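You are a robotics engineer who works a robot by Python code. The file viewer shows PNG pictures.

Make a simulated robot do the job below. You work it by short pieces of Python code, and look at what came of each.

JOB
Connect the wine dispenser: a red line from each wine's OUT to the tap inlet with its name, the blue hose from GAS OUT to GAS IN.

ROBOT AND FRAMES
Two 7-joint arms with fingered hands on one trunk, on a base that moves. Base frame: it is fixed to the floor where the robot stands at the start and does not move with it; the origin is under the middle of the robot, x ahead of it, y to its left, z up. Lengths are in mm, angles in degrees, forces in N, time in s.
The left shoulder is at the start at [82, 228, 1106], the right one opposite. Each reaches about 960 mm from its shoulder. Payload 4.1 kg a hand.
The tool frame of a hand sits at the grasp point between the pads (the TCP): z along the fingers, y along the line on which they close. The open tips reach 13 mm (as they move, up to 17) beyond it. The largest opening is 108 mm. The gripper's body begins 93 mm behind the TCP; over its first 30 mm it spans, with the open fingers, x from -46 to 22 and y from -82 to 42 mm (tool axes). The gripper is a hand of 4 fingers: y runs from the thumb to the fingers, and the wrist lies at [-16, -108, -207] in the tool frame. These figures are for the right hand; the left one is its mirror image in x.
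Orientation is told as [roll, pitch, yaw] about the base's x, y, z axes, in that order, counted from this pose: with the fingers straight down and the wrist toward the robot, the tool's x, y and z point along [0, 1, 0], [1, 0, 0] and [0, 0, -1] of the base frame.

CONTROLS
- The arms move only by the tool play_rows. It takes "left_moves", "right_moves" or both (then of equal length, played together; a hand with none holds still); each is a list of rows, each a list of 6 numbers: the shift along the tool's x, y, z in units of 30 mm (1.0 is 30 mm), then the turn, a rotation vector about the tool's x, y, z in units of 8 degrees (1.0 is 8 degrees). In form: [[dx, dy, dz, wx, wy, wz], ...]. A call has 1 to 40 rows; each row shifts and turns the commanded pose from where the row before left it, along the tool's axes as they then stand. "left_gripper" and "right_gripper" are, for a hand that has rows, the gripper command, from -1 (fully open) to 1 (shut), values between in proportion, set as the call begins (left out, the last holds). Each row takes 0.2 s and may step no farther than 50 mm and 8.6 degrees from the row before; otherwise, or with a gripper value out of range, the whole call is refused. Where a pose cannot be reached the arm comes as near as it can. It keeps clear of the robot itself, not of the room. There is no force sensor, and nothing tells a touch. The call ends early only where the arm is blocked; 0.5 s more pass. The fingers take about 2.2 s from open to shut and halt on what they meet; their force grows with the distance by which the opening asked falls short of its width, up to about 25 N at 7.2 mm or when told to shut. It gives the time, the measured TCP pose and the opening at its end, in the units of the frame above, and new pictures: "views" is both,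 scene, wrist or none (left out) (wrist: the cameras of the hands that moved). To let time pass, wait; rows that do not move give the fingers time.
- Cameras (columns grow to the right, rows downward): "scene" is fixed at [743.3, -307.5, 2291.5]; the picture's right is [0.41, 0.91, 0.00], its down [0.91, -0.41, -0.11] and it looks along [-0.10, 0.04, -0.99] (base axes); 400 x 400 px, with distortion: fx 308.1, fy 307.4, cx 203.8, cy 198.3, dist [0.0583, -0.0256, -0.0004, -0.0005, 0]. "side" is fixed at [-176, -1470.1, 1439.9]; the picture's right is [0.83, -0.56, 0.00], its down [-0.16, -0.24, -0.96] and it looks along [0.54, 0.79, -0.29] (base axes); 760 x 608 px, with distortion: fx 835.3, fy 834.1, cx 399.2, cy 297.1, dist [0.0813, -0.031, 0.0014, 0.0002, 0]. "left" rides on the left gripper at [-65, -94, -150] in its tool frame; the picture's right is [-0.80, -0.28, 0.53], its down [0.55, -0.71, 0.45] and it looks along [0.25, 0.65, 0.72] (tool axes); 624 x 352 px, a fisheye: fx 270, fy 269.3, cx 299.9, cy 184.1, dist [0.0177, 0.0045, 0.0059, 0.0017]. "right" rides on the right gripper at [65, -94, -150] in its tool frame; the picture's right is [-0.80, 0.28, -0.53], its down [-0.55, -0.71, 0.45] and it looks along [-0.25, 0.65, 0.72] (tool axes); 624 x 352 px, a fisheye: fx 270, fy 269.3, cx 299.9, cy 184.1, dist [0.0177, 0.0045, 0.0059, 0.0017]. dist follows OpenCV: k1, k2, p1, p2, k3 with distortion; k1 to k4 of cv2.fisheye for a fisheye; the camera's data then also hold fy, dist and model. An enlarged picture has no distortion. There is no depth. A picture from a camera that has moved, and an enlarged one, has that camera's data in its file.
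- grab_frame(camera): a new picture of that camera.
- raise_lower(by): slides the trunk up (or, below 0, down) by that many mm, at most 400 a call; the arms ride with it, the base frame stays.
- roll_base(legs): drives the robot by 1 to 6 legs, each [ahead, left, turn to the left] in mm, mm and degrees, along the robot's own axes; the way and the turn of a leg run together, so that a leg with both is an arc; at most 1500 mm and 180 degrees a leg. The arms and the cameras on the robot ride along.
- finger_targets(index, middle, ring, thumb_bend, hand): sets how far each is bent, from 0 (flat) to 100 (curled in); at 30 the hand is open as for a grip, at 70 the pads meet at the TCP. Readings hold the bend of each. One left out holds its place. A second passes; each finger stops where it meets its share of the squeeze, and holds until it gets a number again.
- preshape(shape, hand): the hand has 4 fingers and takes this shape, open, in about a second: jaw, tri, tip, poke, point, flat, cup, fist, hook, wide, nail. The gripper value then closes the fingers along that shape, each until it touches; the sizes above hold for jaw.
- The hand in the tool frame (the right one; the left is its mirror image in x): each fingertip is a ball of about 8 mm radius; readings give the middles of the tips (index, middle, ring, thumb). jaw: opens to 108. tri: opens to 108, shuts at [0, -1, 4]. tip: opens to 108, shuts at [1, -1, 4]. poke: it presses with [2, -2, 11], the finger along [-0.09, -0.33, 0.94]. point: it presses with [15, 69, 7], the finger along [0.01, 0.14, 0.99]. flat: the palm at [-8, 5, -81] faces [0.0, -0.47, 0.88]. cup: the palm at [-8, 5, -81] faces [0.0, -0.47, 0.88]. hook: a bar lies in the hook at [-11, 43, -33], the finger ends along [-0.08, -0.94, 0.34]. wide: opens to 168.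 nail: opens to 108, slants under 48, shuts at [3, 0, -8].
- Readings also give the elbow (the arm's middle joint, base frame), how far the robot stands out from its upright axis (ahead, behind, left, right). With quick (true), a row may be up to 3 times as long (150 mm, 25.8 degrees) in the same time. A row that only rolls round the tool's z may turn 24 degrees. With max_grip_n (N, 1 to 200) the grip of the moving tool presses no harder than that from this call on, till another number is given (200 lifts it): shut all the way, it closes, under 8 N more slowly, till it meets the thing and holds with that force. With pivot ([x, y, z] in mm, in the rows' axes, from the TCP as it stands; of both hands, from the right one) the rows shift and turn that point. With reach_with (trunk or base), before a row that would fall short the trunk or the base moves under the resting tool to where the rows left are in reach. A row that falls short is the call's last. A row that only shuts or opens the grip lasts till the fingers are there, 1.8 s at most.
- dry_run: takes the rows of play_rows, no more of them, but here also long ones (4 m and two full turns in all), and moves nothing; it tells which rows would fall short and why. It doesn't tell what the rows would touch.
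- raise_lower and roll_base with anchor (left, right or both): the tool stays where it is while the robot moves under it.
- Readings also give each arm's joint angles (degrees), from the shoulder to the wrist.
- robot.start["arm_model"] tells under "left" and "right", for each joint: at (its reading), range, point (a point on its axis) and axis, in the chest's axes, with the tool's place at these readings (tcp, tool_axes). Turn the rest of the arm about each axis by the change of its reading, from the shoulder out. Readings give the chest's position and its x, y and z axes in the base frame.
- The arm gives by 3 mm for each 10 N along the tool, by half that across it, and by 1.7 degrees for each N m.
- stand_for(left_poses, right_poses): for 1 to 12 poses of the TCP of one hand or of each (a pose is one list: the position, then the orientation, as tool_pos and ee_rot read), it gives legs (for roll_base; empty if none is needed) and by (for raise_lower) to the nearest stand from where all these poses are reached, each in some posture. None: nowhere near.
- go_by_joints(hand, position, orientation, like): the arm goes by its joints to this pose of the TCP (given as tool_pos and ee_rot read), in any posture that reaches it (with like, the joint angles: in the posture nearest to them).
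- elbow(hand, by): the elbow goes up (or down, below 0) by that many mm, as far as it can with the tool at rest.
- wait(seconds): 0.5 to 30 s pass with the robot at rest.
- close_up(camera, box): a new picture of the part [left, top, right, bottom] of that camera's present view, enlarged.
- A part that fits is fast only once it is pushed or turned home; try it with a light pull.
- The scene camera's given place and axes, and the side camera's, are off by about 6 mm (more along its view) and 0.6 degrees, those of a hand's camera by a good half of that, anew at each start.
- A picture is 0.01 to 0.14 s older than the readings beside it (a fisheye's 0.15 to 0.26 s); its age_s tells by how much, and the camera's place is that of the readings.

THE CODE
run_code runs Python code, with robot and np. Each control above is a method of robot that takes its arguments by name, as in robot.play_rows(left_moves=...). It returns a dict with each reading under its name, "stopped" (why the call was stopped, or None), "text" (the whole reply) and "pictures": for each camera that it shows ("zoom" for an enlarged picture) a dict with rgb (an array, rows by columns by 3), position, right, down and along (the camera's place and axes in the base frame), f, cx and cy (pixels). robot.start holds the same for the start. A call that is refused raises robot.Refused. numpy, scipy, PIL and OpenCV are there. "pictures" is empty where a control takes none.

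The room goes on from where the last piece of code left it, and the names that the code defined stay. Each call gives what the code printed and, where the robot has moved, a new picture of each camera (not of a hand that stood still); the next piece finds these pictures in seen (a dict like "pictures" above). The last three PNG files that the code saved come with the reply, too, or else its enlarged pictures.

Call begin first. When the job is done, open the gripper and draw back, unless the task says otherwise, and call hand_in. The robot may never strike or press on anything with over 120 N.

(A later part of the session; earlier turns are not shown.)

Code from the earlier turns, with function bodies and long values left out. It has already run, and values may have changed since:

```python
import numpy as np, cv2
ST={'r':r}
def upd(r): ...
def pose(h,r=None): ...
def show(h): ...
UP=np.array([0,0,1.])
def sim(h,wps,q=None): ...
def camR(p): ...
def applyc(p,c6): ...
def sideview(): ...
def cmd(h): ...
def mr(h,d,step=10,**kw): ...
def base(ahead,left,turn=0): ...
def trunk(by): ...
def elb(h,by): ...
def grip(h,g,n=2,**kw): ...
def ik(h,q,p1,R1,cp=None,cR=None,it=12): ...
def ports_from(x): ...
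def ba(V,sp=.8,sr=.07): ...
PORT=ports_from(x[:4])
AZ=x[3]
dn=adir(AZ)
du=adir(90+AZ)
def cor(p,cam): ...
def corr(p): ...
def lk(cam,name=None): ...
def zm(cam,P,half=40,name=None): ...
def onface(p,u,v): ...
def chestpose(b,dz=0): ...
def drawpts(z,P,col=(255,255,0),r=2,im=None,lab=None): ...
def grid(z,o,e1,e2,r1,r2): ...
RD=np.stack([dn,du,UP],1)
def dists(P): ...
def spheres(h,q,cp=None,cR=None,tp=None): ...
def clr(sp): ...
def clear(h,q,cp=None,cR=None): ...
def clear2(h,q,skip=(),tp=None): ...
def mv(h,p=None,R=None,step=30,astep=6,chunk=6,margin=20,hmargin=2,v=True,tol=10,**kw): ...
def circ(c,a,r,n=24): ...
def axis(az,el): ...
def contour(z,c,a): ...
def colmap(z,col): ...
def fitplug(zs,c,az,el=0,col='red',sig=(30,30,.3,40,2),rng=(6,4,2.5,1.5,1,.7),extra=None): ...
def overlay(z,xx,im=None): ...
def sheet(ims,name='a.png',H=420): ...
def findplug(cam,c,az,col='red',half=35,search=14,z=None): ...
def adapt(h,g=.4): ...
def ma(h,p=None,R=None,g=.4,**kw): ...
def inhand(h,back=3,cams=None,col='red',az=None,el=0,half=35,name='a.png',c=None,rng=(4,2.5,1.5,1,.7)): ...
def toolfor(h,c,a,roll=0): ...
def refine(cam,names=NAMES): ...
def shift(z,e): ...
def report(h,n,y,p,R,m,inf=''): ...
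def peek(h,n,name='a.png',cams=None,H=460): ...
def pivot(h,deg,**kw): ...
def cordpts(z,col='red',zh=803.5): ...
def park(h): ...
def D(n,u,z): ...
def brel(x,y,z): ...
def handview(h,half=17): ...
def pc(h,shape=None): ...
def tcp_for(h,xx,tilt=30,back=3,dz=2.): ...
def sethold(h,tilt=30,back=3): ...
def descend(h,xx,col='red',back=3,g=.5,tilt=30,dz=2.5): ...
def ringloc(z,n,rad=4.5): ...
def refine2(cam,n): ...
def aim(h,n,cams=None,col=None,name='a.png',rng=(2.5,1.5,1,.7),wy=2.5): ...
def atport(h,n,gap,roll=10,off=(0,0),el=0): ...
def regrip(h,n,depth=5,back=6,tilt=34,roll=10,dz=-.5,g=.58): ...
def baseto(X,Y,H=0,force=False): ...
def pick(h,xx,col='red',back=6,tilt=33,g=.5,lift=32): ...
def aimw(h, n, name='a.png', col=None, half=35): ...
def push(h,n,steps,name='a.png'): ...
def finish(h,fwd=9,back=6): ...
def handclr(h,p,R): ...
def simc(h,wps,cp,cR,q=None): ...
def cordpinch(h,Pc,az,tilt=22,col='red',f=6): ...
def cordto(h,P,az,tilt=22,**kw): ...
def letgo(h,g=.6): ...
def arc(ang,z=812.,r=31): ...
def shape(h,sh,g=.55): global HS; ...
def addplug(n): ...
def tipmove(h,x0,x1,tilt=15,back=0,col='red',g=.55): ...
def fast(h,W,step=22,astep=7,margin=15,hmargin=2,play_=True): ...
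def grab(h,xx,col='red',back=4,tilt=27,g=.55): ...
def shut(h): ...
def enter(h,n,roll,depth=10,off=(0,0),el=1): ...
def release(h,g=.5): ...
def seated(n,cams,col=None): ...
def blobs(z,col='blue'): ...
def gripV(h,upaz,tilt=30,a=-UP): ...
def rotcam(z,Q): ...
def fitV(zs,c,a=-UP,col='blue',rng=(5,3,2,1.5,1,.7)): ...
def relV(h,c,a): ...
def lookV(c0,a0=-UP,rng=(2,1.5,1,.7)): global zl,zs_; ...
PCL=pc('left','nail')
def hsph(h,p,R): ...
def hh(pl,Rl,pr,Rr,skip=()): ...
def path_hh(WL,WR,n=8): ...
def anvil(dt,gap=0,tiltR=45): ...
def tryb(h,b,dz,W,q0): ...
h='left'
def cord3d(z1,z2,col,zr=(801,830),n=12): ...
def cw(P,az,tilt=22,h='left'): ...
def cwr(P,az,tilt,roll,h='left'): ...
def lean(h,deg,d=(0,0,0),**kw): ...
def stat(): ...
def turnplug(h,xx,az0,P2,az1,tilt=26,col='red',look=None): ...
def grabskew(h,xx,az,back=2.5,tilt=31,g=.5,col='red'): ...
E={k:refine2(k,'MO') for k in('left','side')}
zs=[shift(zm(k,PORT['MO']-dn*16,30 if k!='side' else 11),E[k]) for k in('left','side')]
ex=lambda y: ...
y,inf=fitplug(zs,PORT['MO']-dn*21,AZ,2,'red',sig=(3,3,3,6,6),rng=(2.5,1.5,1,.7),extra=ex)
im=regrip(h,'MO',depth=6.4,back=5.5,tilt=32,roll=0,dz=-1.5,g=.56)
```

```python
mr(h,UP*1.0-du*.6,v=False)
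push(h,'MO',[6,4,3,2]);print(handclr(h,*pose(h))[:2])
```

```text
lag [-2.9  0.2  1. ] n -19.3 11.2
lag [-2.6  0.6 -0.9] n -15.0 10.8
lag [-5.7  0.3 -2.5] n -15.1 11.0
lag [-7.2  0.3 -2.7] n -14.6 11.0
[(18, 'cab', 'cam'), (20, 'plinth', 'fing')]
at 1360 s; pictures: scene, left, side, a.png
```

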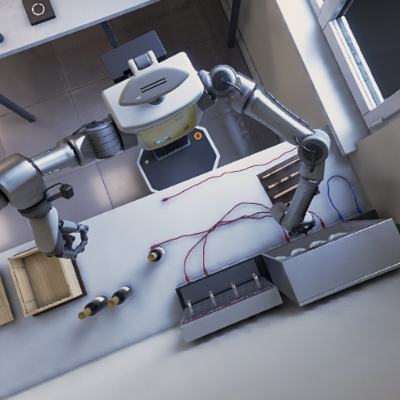

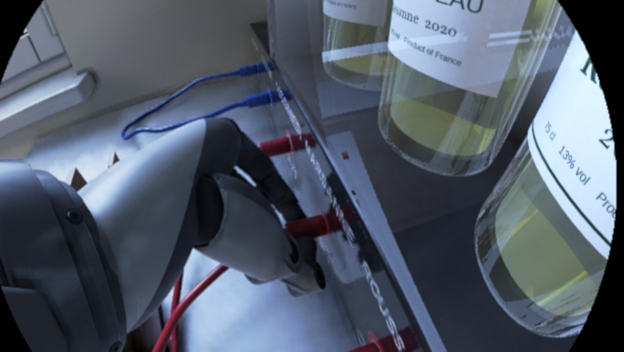

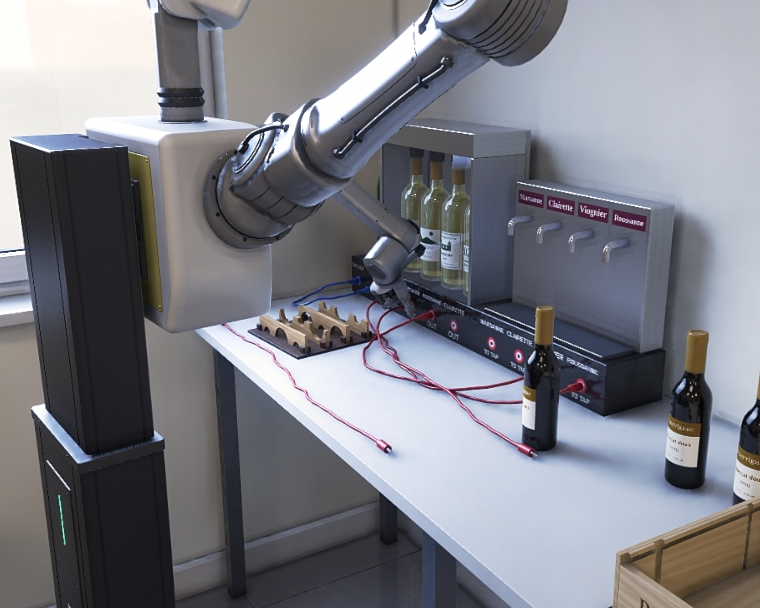

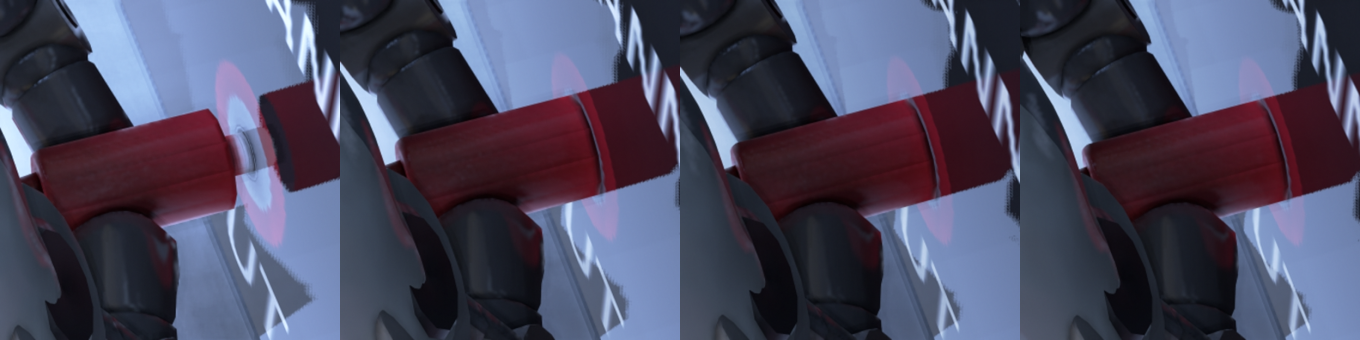

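```python
mr(h,UP*1.5-dn*5,v=False,tol=14)
push(h,'MO',[-3.5],name='b.png')
finish(h,7.5,5);addplug('MO')
ov,raw=seated('MO',['left','side'])
sheet(raw+[zm('side',[760,-350,820],130)['rgb']],'a.png',480)
```

```text
lag [-0.2 -0.5 -1.5] n -16.1 9.0
left w 27.1 [-0.7, 22.3, -7.2] [-0.5, -22.9, -8.4]
MO front [ 0.2 -0.1 -0.2] daz 0.9 el -1.5 [(35, 58, 0.08), (37, 58, 0.15)]
at 1372 s; pictures: scene, left, side, b.png, a.png
```

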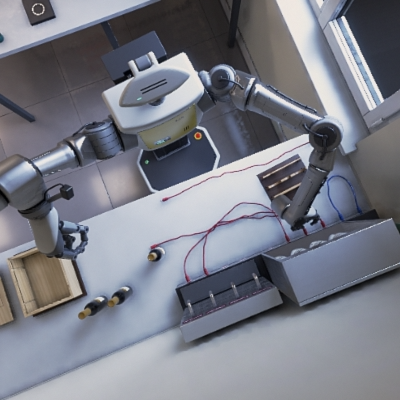

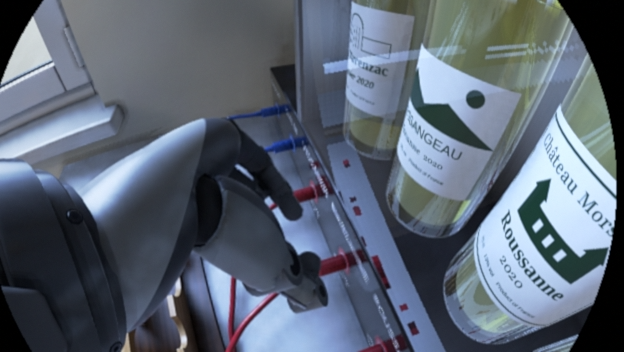

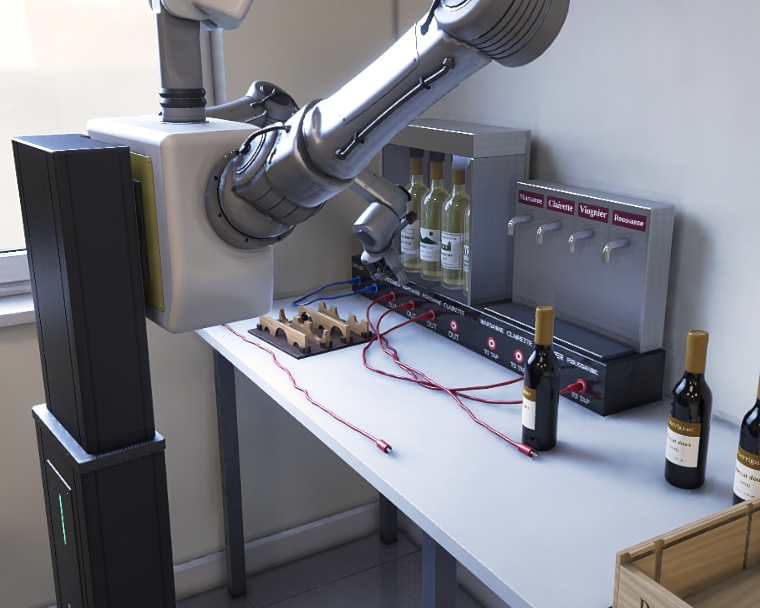

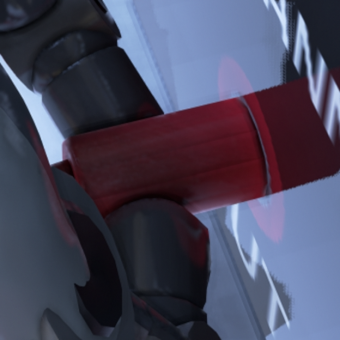

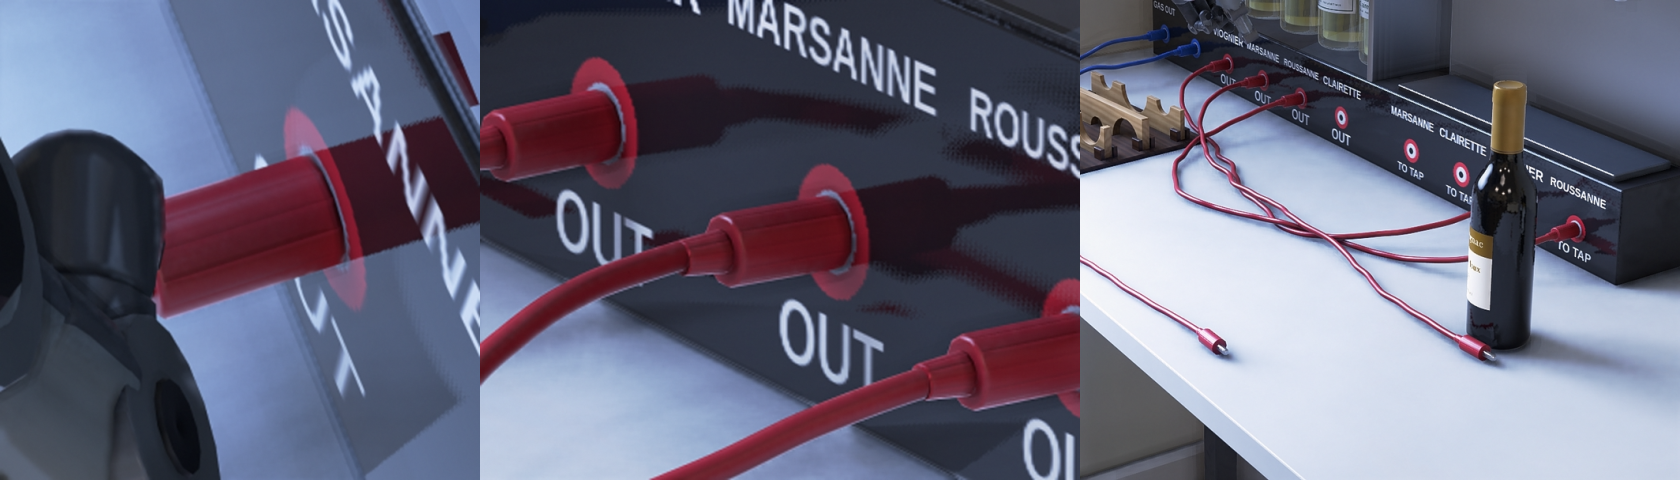

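```python
ma(h,*cw([820,60,960],-20,28),step=15,astep=5,v=False)
ma(h,*cw([720,-150,1050],-70,18),step=25,astep=5,v=False)
baseto(220,-330,-3)
ma(h,*cw([690,-410,930],-98,15),step=25,astep=5)
z=zm(h,[700,-490,804],90);C=cordpts(z,'red');k=(C[:,0]<760)&(C[:,0]>640)&(C[:,1]<-340);C=C[k];print(C[np.argsort(C[:,1])][::16].round(0)[:,:2].tolist())
sheet([z['rgb']],'a.png',500)
```

```text
way (157, 'cab', 'fing', 'left')
base [221.8, -331.9, -2.9]
left [690.2, -407.4, 924.6] [-15.1, -0.2, -7.7] w 27.1 q [103.3, 27.2, -108.4, 121.2, -140.0, 61.7, -42.0] elb [700.2, -111.9, 1357.3]
   err [-0.1  2.9  3.1] [(94, 'bottle', 'fing'), (142, 'table', 'ring'), (163, 'cab', 'elbow')]
[[699.0, -569.0], [699.0, -557.0], [699.0, -534.0], [699.0, -523.0], [700.0, -509.0], [701.0, -496.0], [702.0, -482.0], [703.0, -469.0], [706.0, -455.0], [708.0, -441.0], [708.0, -430.0], [708.0, -417.0], [713.0, -401.0]]
at 1386 s; pictures: scene, right, left, side, a.png
```

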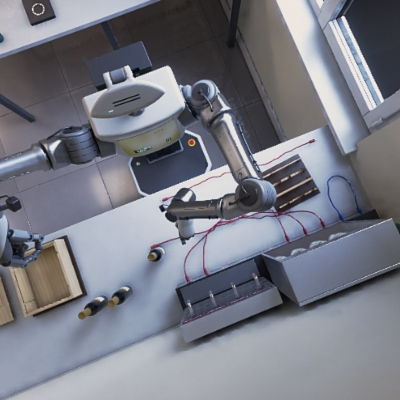

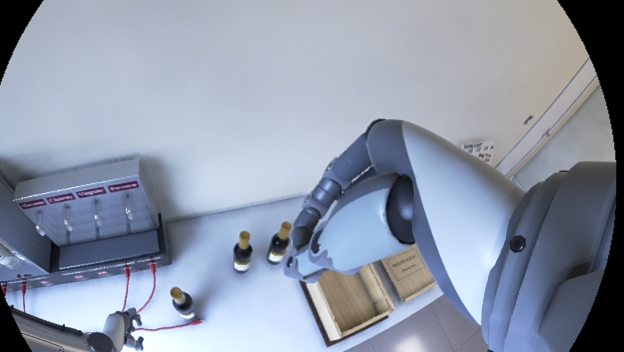

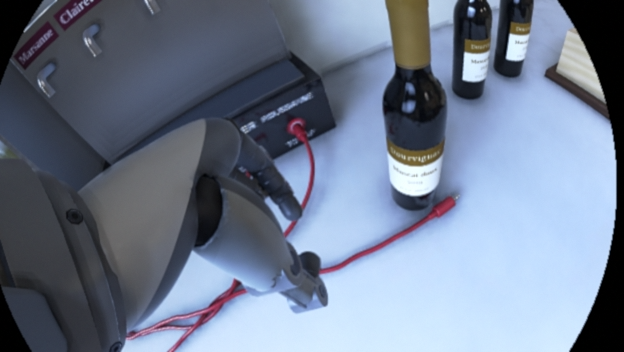

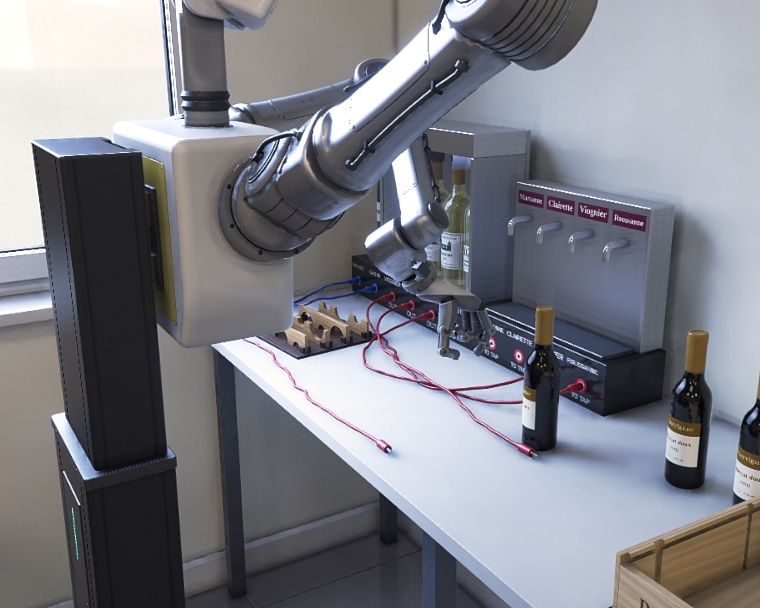

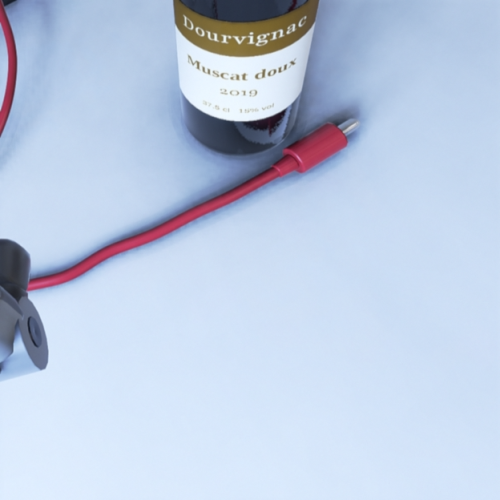

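```python
print(handclr(h,*cw([704,-465,809.3],-100,20)))
cordpinch(h,[704,-465],-100,20,'red',8)
fast(h,[cw([692,-450,822],-101,20),cw([680,-400,835],-98,20),cw([670,-330,860],-85,20)],step=8,astep=4);adapt(h)
im=zm('side',[720,-300,820],110)['rgb']
for W_ in [cw([675,-270,885],-60,20),cw([705,-225,890],-30,20),cw([745,-205,880],-5,20)]:
    ma(h,*W_,step=10,astep=4,v=False)
show(h)
sheet([im,zm('side',[740,-150,820],110)['rgb'],zm('scene',[740,-120,805],70)['rgb']],'a.png',500)
```

```text
[(15, 'table', 'ring'), (39, 'bottle', 'fing'), (110, 'pRT', 'fing'), (125, 'pVT', 'fing')]
left w 20.2 [-2.3, 17.9, -7.3] [-0.4, -18.5, -9.1]
cord off 1.0
left w 0.1 [-4.2, 7.8, -5.7] [-1.5, -7.4, -7.2]
left [747.2, -205.3, 872.1] [-20.0, -0.2, 84.9] w 0.1 q [81.7, 34.9, -99.7, 106.9, -118.7, 101.5, 8.0] elb [698.3, -22.9, 1231.7]
at 1412 s; pictures: scene, left, side, a.png
```

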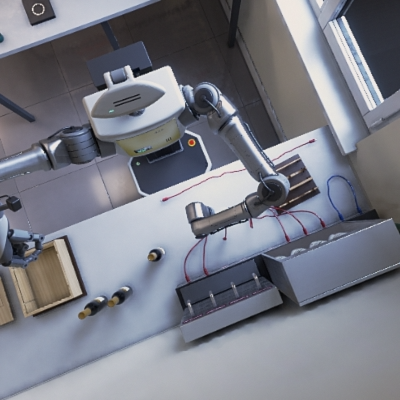

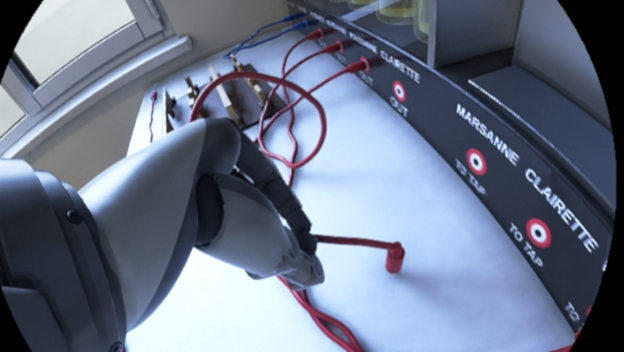

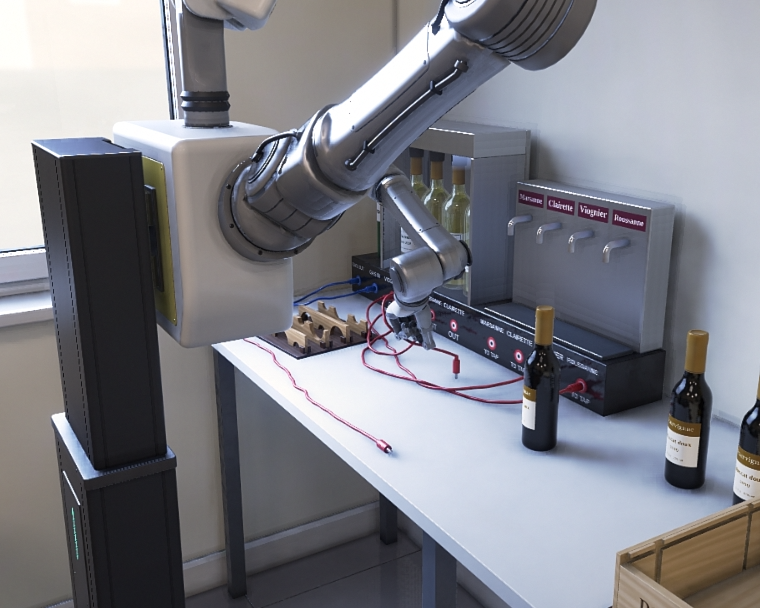

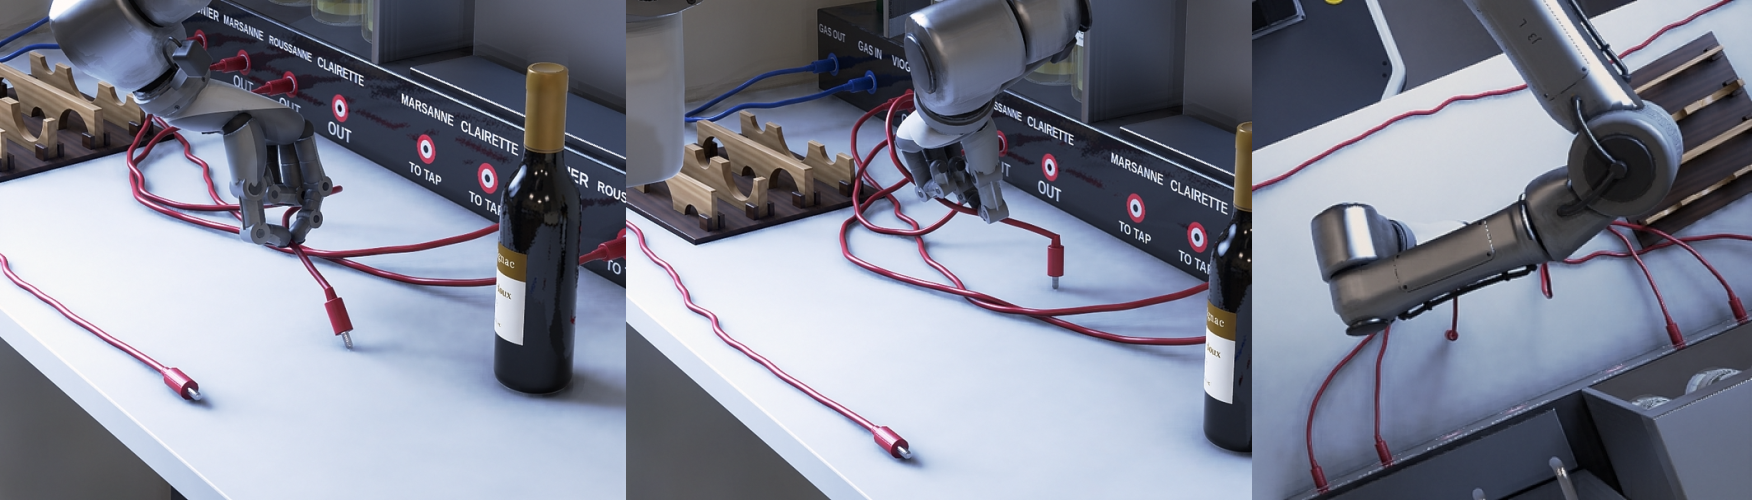

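```python
for W_ in [cw([700,-260,885],-30,15),cw([650,-370,875],-60,12),cw([625,-400,865],-62,10)]:
    ma(h,*W_,step=10,astep=4,v=False)
show(h)
sheet([zm('side',[720,-200,820],120)['rgb'],zm('scene',[720,-170,805],80)['rgb']],'a.png',560)
```

```text
left [627.2, -396.8, 855.9] [-10.2, 0.1, 28.2] w 0.1 q [89.2, 10.5, -102.6, 113.6, -128.2, 95.5, -17.3] elb [699.4, -193.3, 1231.8]
at 1423 s; pictures: scene, left, side, a.png
```

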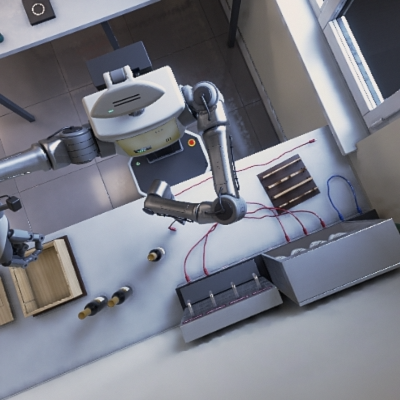

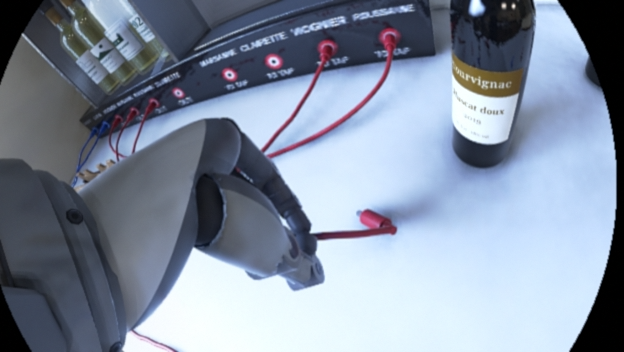

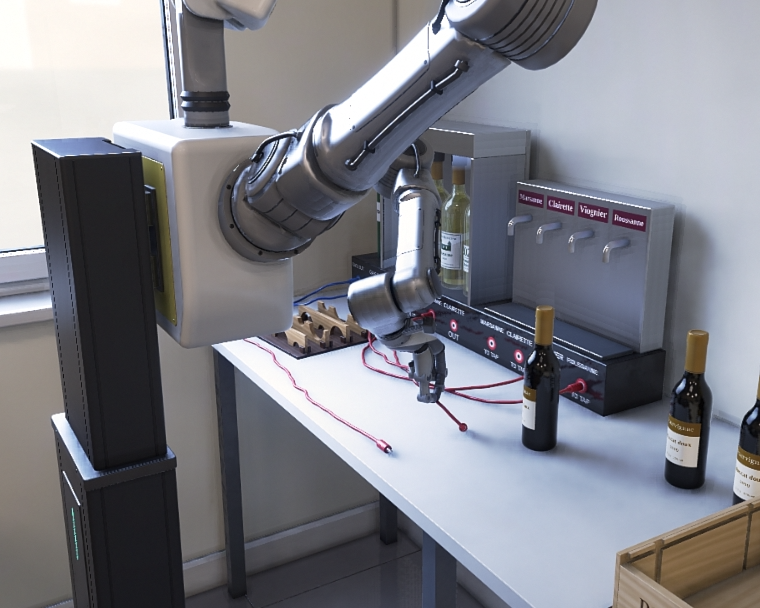

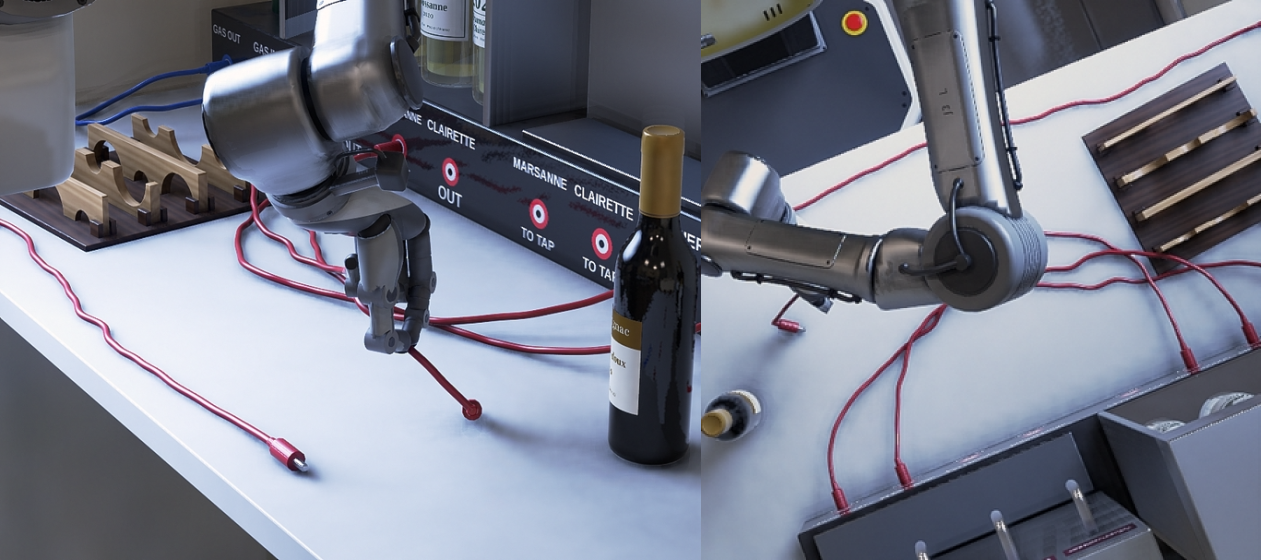

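```python
WW=[cw([630,-385,880],-50,12),cw([635,-340,882],-40,12),cw([645,-280,882],-32,12),cw([665,-225,882],-20,14)]
sim(h,WW+[cw([755,-205,882],0,18)])
for W_ in WW: ma(h,*W_,step=8,astep=3,v=False)
show(h)
sheet([zm('side',[720,-200,820],120)['rgb'],zm('scene',[720,-170,805],80)['rgb']],'a.png',560)
```

```text
[ 630.1 -384.6  871.5] q [  88.   12. -100.  113. -124.  101.  -10.] err 0.000 end [(91, 'table', 'ring'), (132, 'bottle', 'cam'), (161, 'cab', 'elbow')] worst (91, 'table', 'ring')
[ 635.  -339.6  873.5] q [  86.   16. -100.  115. -121.  103.   -2.] err 0.000 end [(93, 'table', 'ring'), (135, 'bottle', 'cam'), (150, 'cab', 'elbow')] worst (93, 'table', 'ring')
[ 645.  -279.6  873.5] q [  85.   24. -102.  119. -120.  103.    2.] err 0.000 end [(93, 'table', 'ring'), (145, 'cab', 'elbow'), (158, 'bottle', 'cam')] worst (93, 'table', 'ring')
[ 665.2 -224.7  873.5] q [  83.   32. -102.  120. -119.  103.    7.] err 0.000 end [(91, 'table', 'ring'), (152, 'cab', 'elbow'), (188, 'bottle', 'cam')] worst (91, 'table', 'ring')
[ 755.7 -204.7  873.5] q [  82.   35.  -99.  102. -114.  101.    7.] err 0.000 end [(89, 'table', 'ring'), (118, 'cab', 'elbow'), (151, 'taps', 'cam')] worst (89, 'table', 'ring')
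left [663.7, -225.4, 871.8] [-14.1, 0.0, 69.9] w 0.1 q [88.0, 28.9, -108.6, 119.3, -116.4, 96.9, 11.7] elb [707.6, -69.9, 1259.8]
at 1434 s; pictures: scene, left, side, a.png
```

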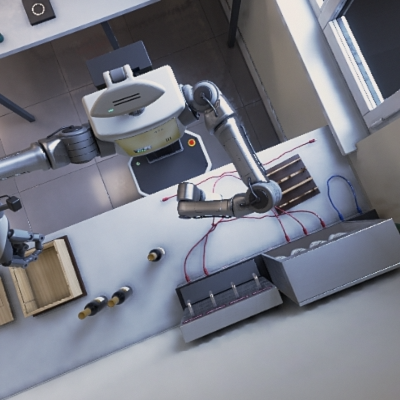

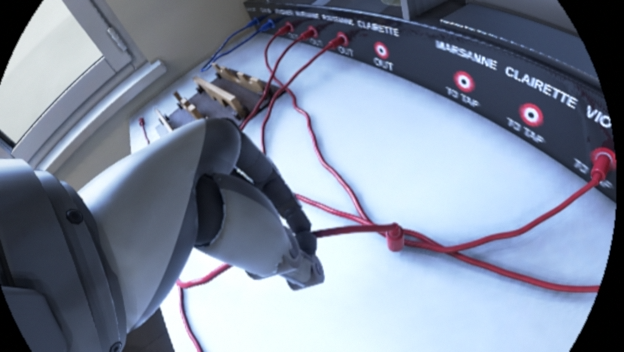

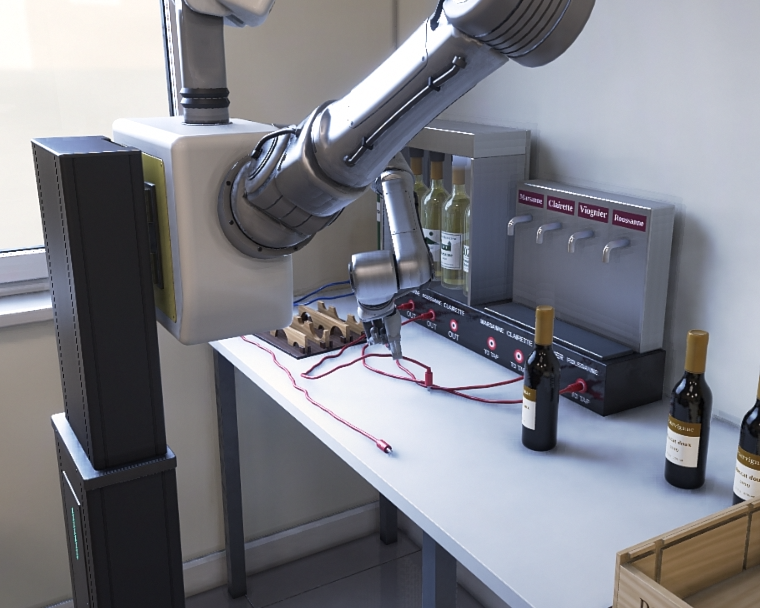

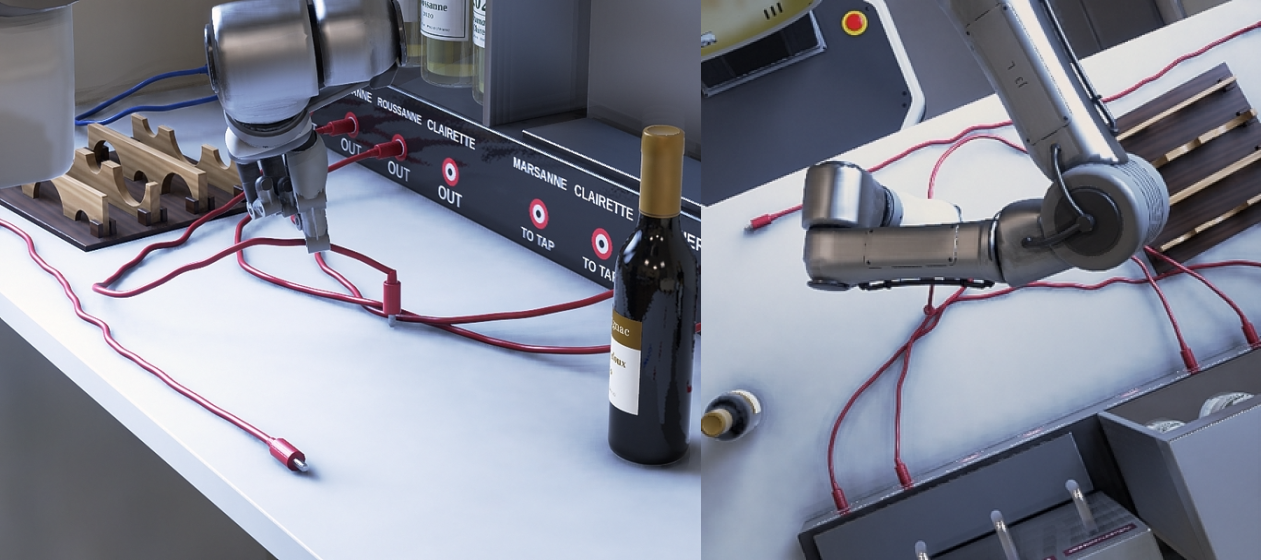

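```python
ma(h,*cw([740,-208,888],-12,16),step=10,astep=3,v=False);ma(h,*cw([812,-205,884],-10,16),step=10,astep=3,v=False)
im=zm('side',[850,-210,820],45)['rgb']
fast(h,[cw([812,-205,866],-10,16),cw([792,-204,848],-10,16),cw([776,-203,830],-10,16),cw([768,-202,820],-10,16)],step=4);im2=zm(h,[850,-215,807],90)['rgb']
letgo(h,.55);adapt(h)
ma(h,*cw([825,-225,870],-10,28),step=10,astep=4)
sheet([im,im2,zm(h,[860,-215,807],90)['rgb'],zm('side',[760,-170,820],100)['rgb']],'a.png',420)
```

```text
left w 23.9 [-1.8, 20.0, -7.7] [0.5, -20.3, -9.4]
left [828.0, -224.5, 860.5] [-27.7, 0.0, 80.3] w 23.9 q [86.8, 30.3, -107.8, 96.1, -123.4, 90.1, 6.0] elb [706.1, -59.8, 1254.2]
   err [ 0.8  0.6 -1.2] [(69, 'table', 'ring'), (94, 'plinth', 'fing'), (109, 'cab', 'elbow')]
at 1454 s; pictures: scene, left, side, a.png
```

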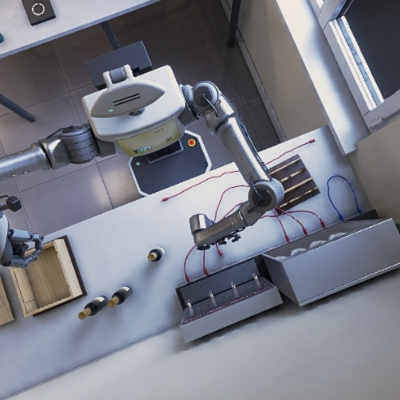

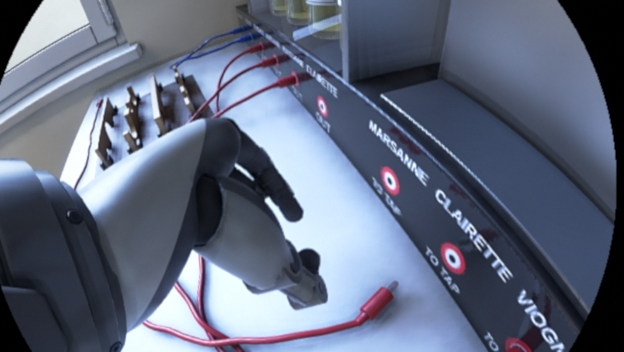

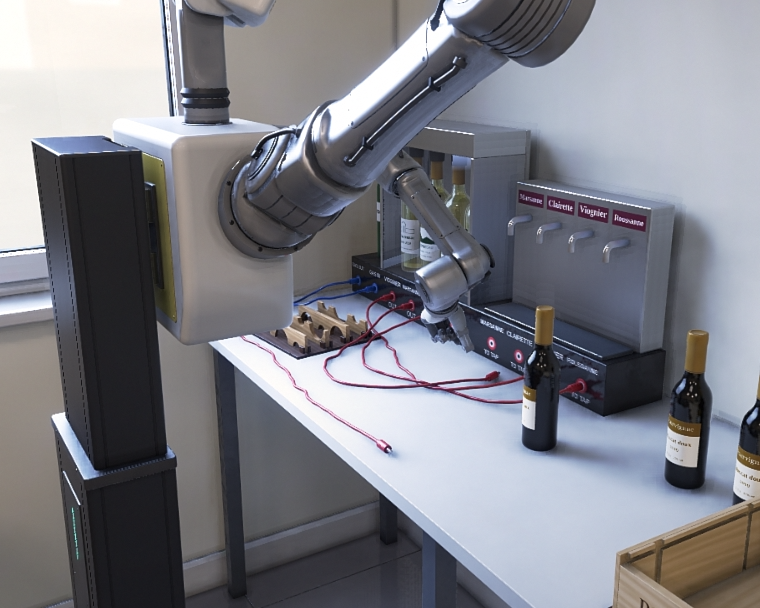

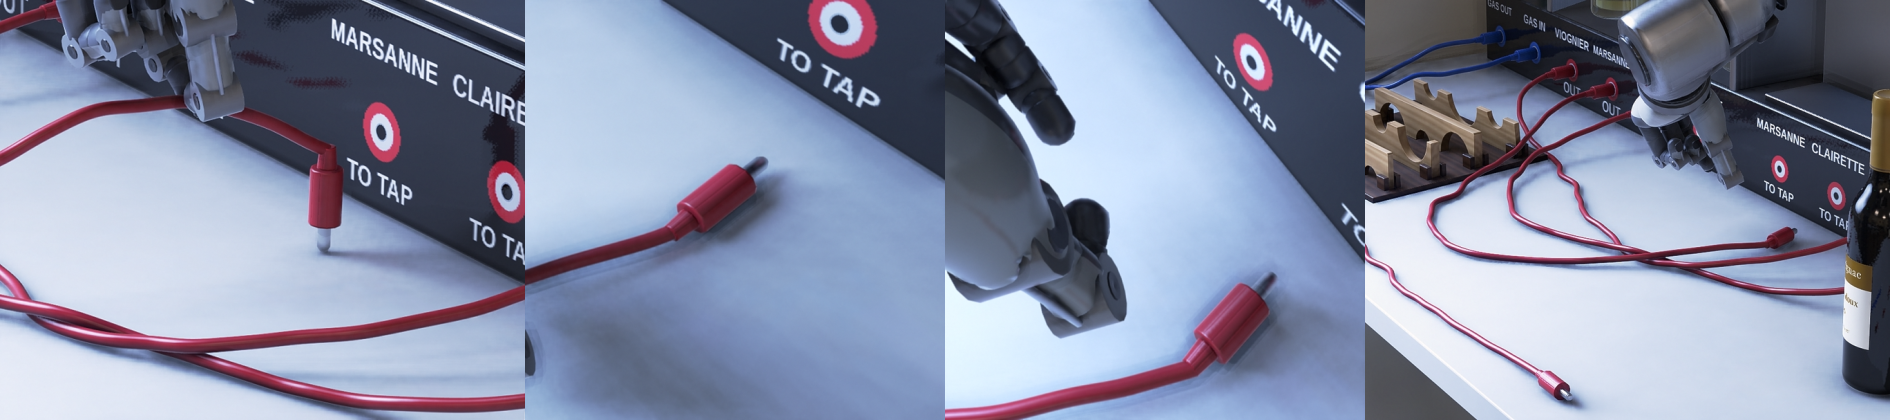

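```python
ma(h,*cw([835,-290,862],10,28),step=10,astep=4)
xx,z=findplug(h,[862,-280],15,'red',half=50,search=26)
z2=zm('side',xx[:3],12);y,inf=fitplug([z,z2],xx[:3],xx[3],0,'red',sig=(5,5,2,10,10),rng=(2.5,1.5,1,.7));print(y,inf)
sethold(h,26,4)
sim(h,[tcp_for(h,xx,26,4,1.2),cw([868,-240,845],5,26),atport(h,'MT',15,0),atport(h,'MT',-13,0)])
sheet([overlay(z,y),overlay(z2,y)],'a.png',420)
```

```text
left [836.2, -287.9, 854.0] [-27.9, -0.2, 100.1] w 23.9 q [83.9, 17.3, -101.3, 74.4, -112.7, 99.4, 10.5] elb [703.5, -137.0, 1215.0]
   err [-0.8  1.4  0.3] [(61, 'bottle', 'fore'), (62, 'table', 'ring'), (76, 'pVT', 'fing')]
plug [ 858.7 -287.3  807.5   14.2    0. ] [(52, 58, 0.05)] 1.0
[ 859.2 -286.5  805.7   13.2    1.6] [(55, 58, 0.14), (46, 58, 0.22)]
[ 856.5 -287.6  800.4] q [  79.   12. -102.   59. -113.   95.    5.] err 0.000 end [(10, 'table', 'ring'), (40, 'pVT', 'fing'), (49, 'bottle', 'fore')] worst (10, 'table', 'ring')
[ 869.8 -239.5  836.7] q [  83.   23. -104.   74. -116.   92.    2.] err 0.001 end [(46, 'table', 'ring'), (54, 'plinth', 'fing'), (61, 'taps', 'cam')] worst (46, 'table', 'ring')
[ 883.2 -198.4  834.3] q [  83.   30. -107.   81. -121.   86.   -3.] err 0.000 end [(42, 'plinth', 'fing'), (44, 'table', 'ring'), (53, 'cab', 'fing')] worst (42, 'plinth', 'fing')
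[ 911.2 -200.   834.3] q [  83.   28. -106.   74. -121.   84.   -7.] err 0.000 end [(14, 'plinth', 'fing'), (31, 'cab', 'fing'), (42, 'taps', 'cam')] worst (14, 'plinth', 'fing')
at 1460 s; pictures: scene, left, side, a.png
```

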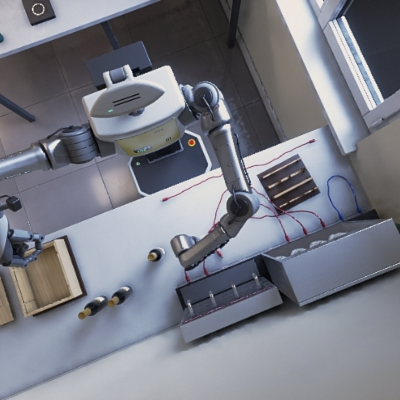

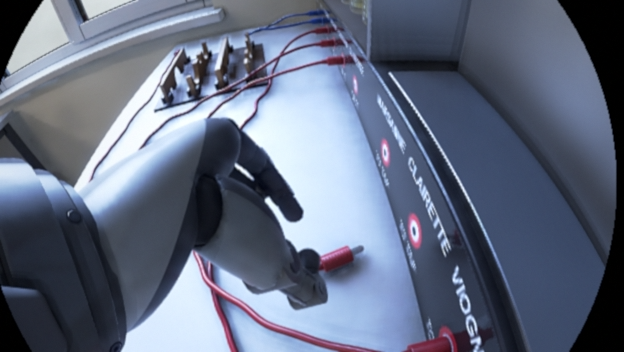

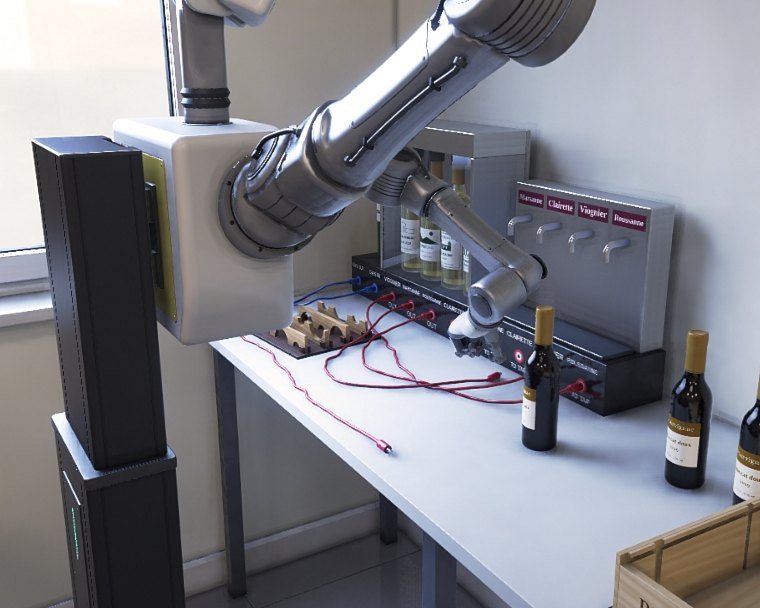

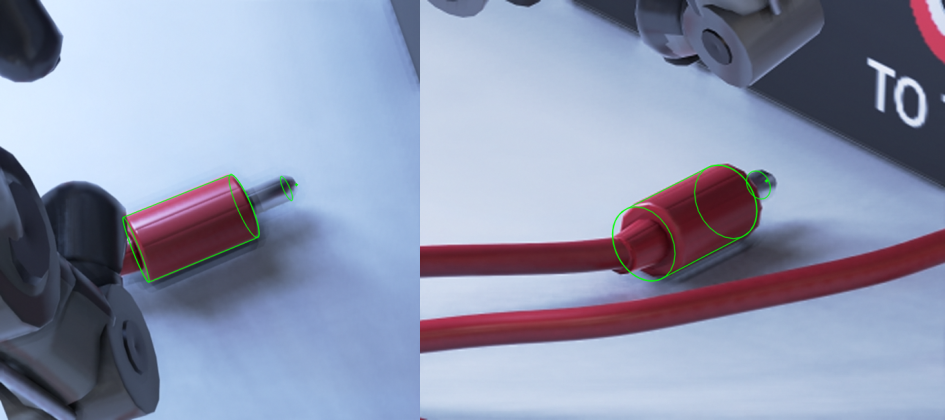

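```python
im=grab(h,xx,'red',back=4.5,tilt=27,g=.55)
shut(h);im2=zm(h,xx[:3],40)['rgb'];sheet([im,im2],'b.png',380)
fast(h,[cw([868,-245,842],5,27),atport(h,'MT',16,0),atport(h,'MT',6,0)],step=13,astep=5,margin=10);adapt(h,.4);print(ST['r']['left_grip_width'])
y=aim(h,'MT',rng=(4,2.5,1.5,1,.7))
```

```text
left w 23.9 [-1.8, 20.0, -7.7] [0.5, -20.3, -9.4]
refit [ 860.4 -288.   807.5   14.2    0. ] [(50, 58, 0.1)] shift [ 1.5 -0.4  0. ]
left [857.7, -289.5, 800.6] [-26.9, 0.0, 104.3] w 24.4 q [79.1, 12.3, -101.9, 60.1, -113.6, 95.7, 6.3] elb [694.5, -159.0, 1172.0]
   err [ 0.3 -1.5  0.2] [(10, 'table', 'ring'), (40, 'pVT', 'fing'), (46, 'bottle', 'fore')]
left w 11.4 [-2.6, 13.6, -7.0] [-0.4, -14.0, -8.9]
10.0
ring left score 0.131 [0.  0.8 0.5]; ring side score 0.176 [-0.1  0.1  0. ]; 
tip-port (n,u,z) [-5.6  0.4 -0.2] daz 0.6 el -2.3 [(30, 58, 0.11), (20, 58, 0.13)] rel pinch [ 3.6 -0.8 -4.3]
at 1475 s; pictures: scene, left, side, b.png, a.png
```

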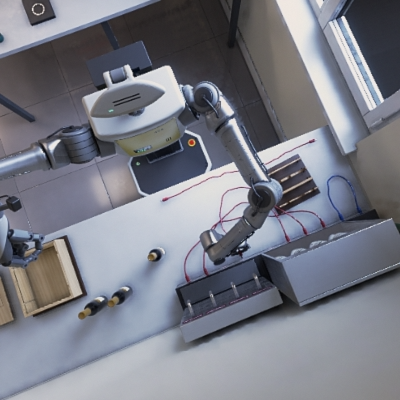

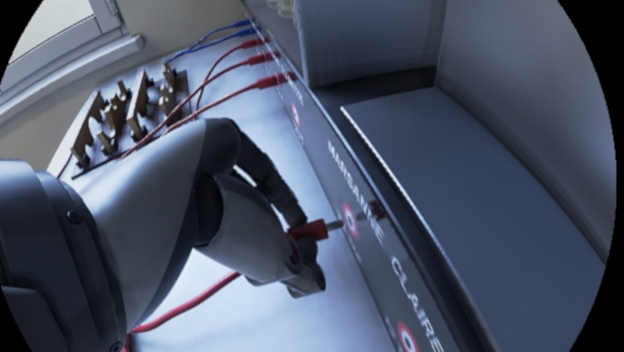

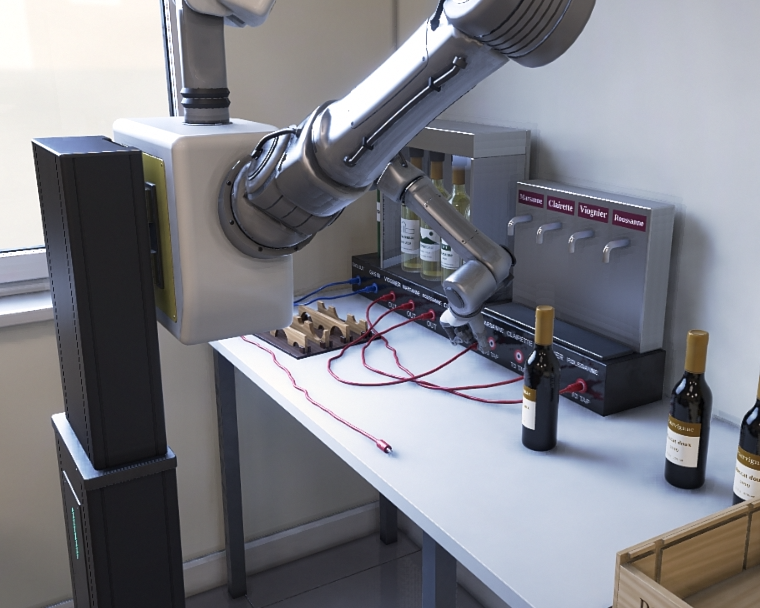

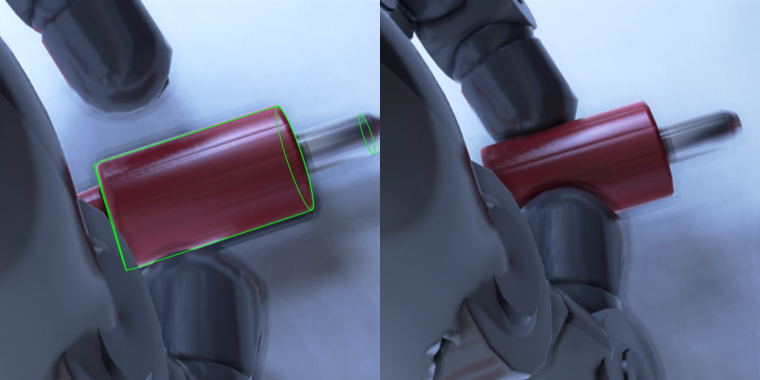

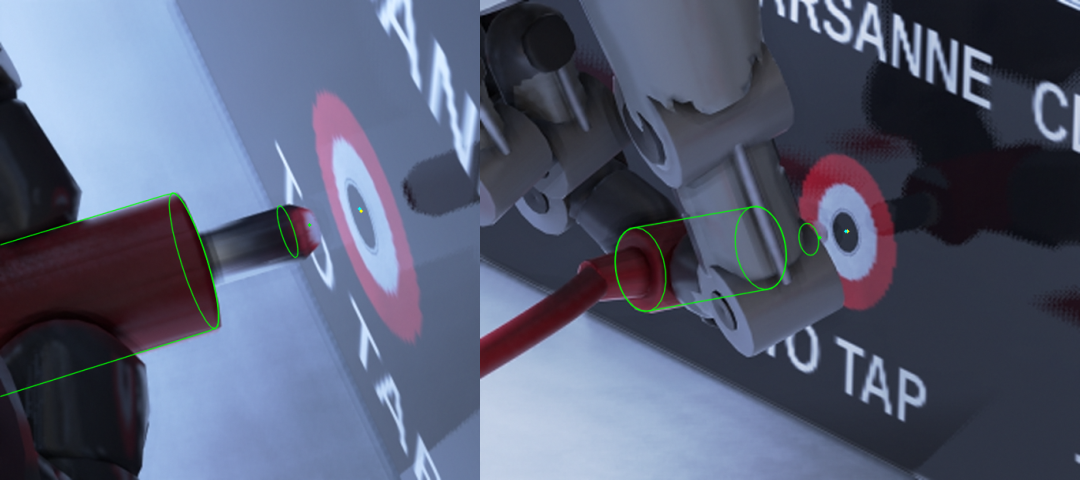

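```python
fast(h,[atport(h,'MT',4,0,off=(0,.3),el=-.5),atport(h,'MT',2,0,off=(0,.3),el=-.5),atport(h,'MT',-10,0,off=(0,.3),el=-.5)],step=3.5,play_=None)
print('lag',(pose(h)[0]-cmd(h)[0])@RD,ST['r']['left_grip_width'],handclr(h,*pose(h))[:2]);peek(h,'MT')
```

```text
lag [-4.  -0.7 -1.1] 10.1 [(24, 'plinth', 'fing'), (39, 'cab', 'fing')]
at 1479 s; pictures: scene, left, side, a.png
```

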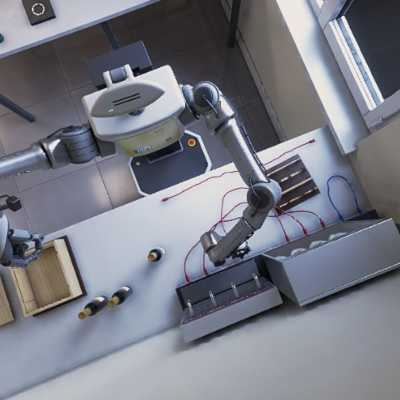

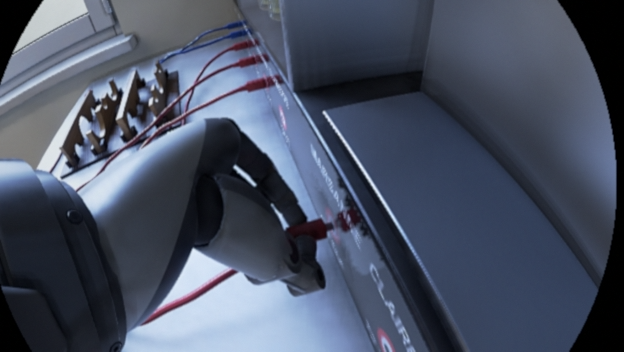

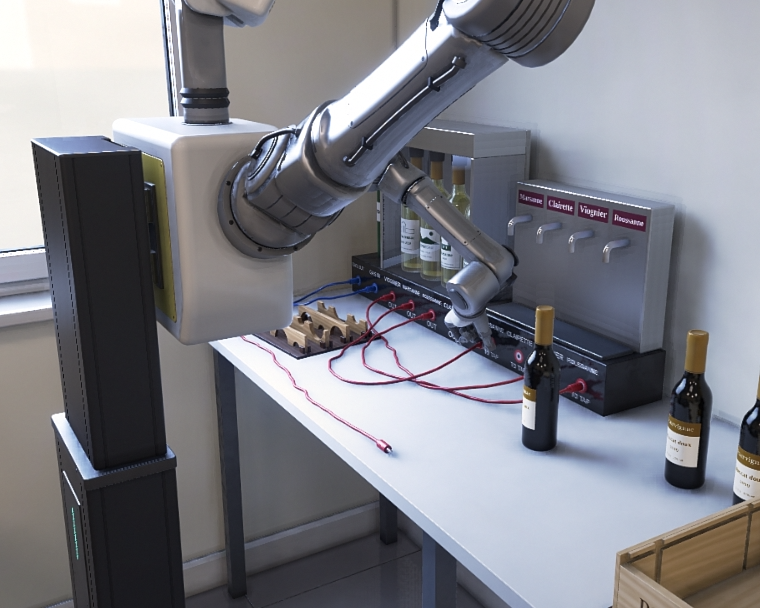

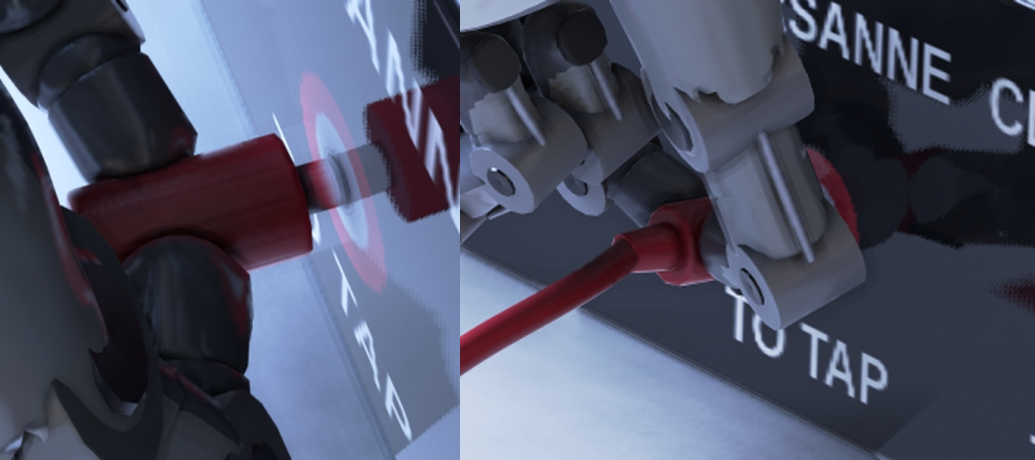

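```python
push(h,'MT',[4,4,3]);print(handclr(h,*pose(h))[:2])
```

```text
lag [-4.6 -0.8 -0.6] n -17.4 10.7
lag [-4.7 -0.2 -2. ] n -13.5 11.1
lag [-7.3 -0.2 -1.7] n -13.1 10.6
[(16, 'plinth', 'fing'), (33, 'cab', 'fing')]
at 1485 s; pictures: scene, left, side, a.png
```

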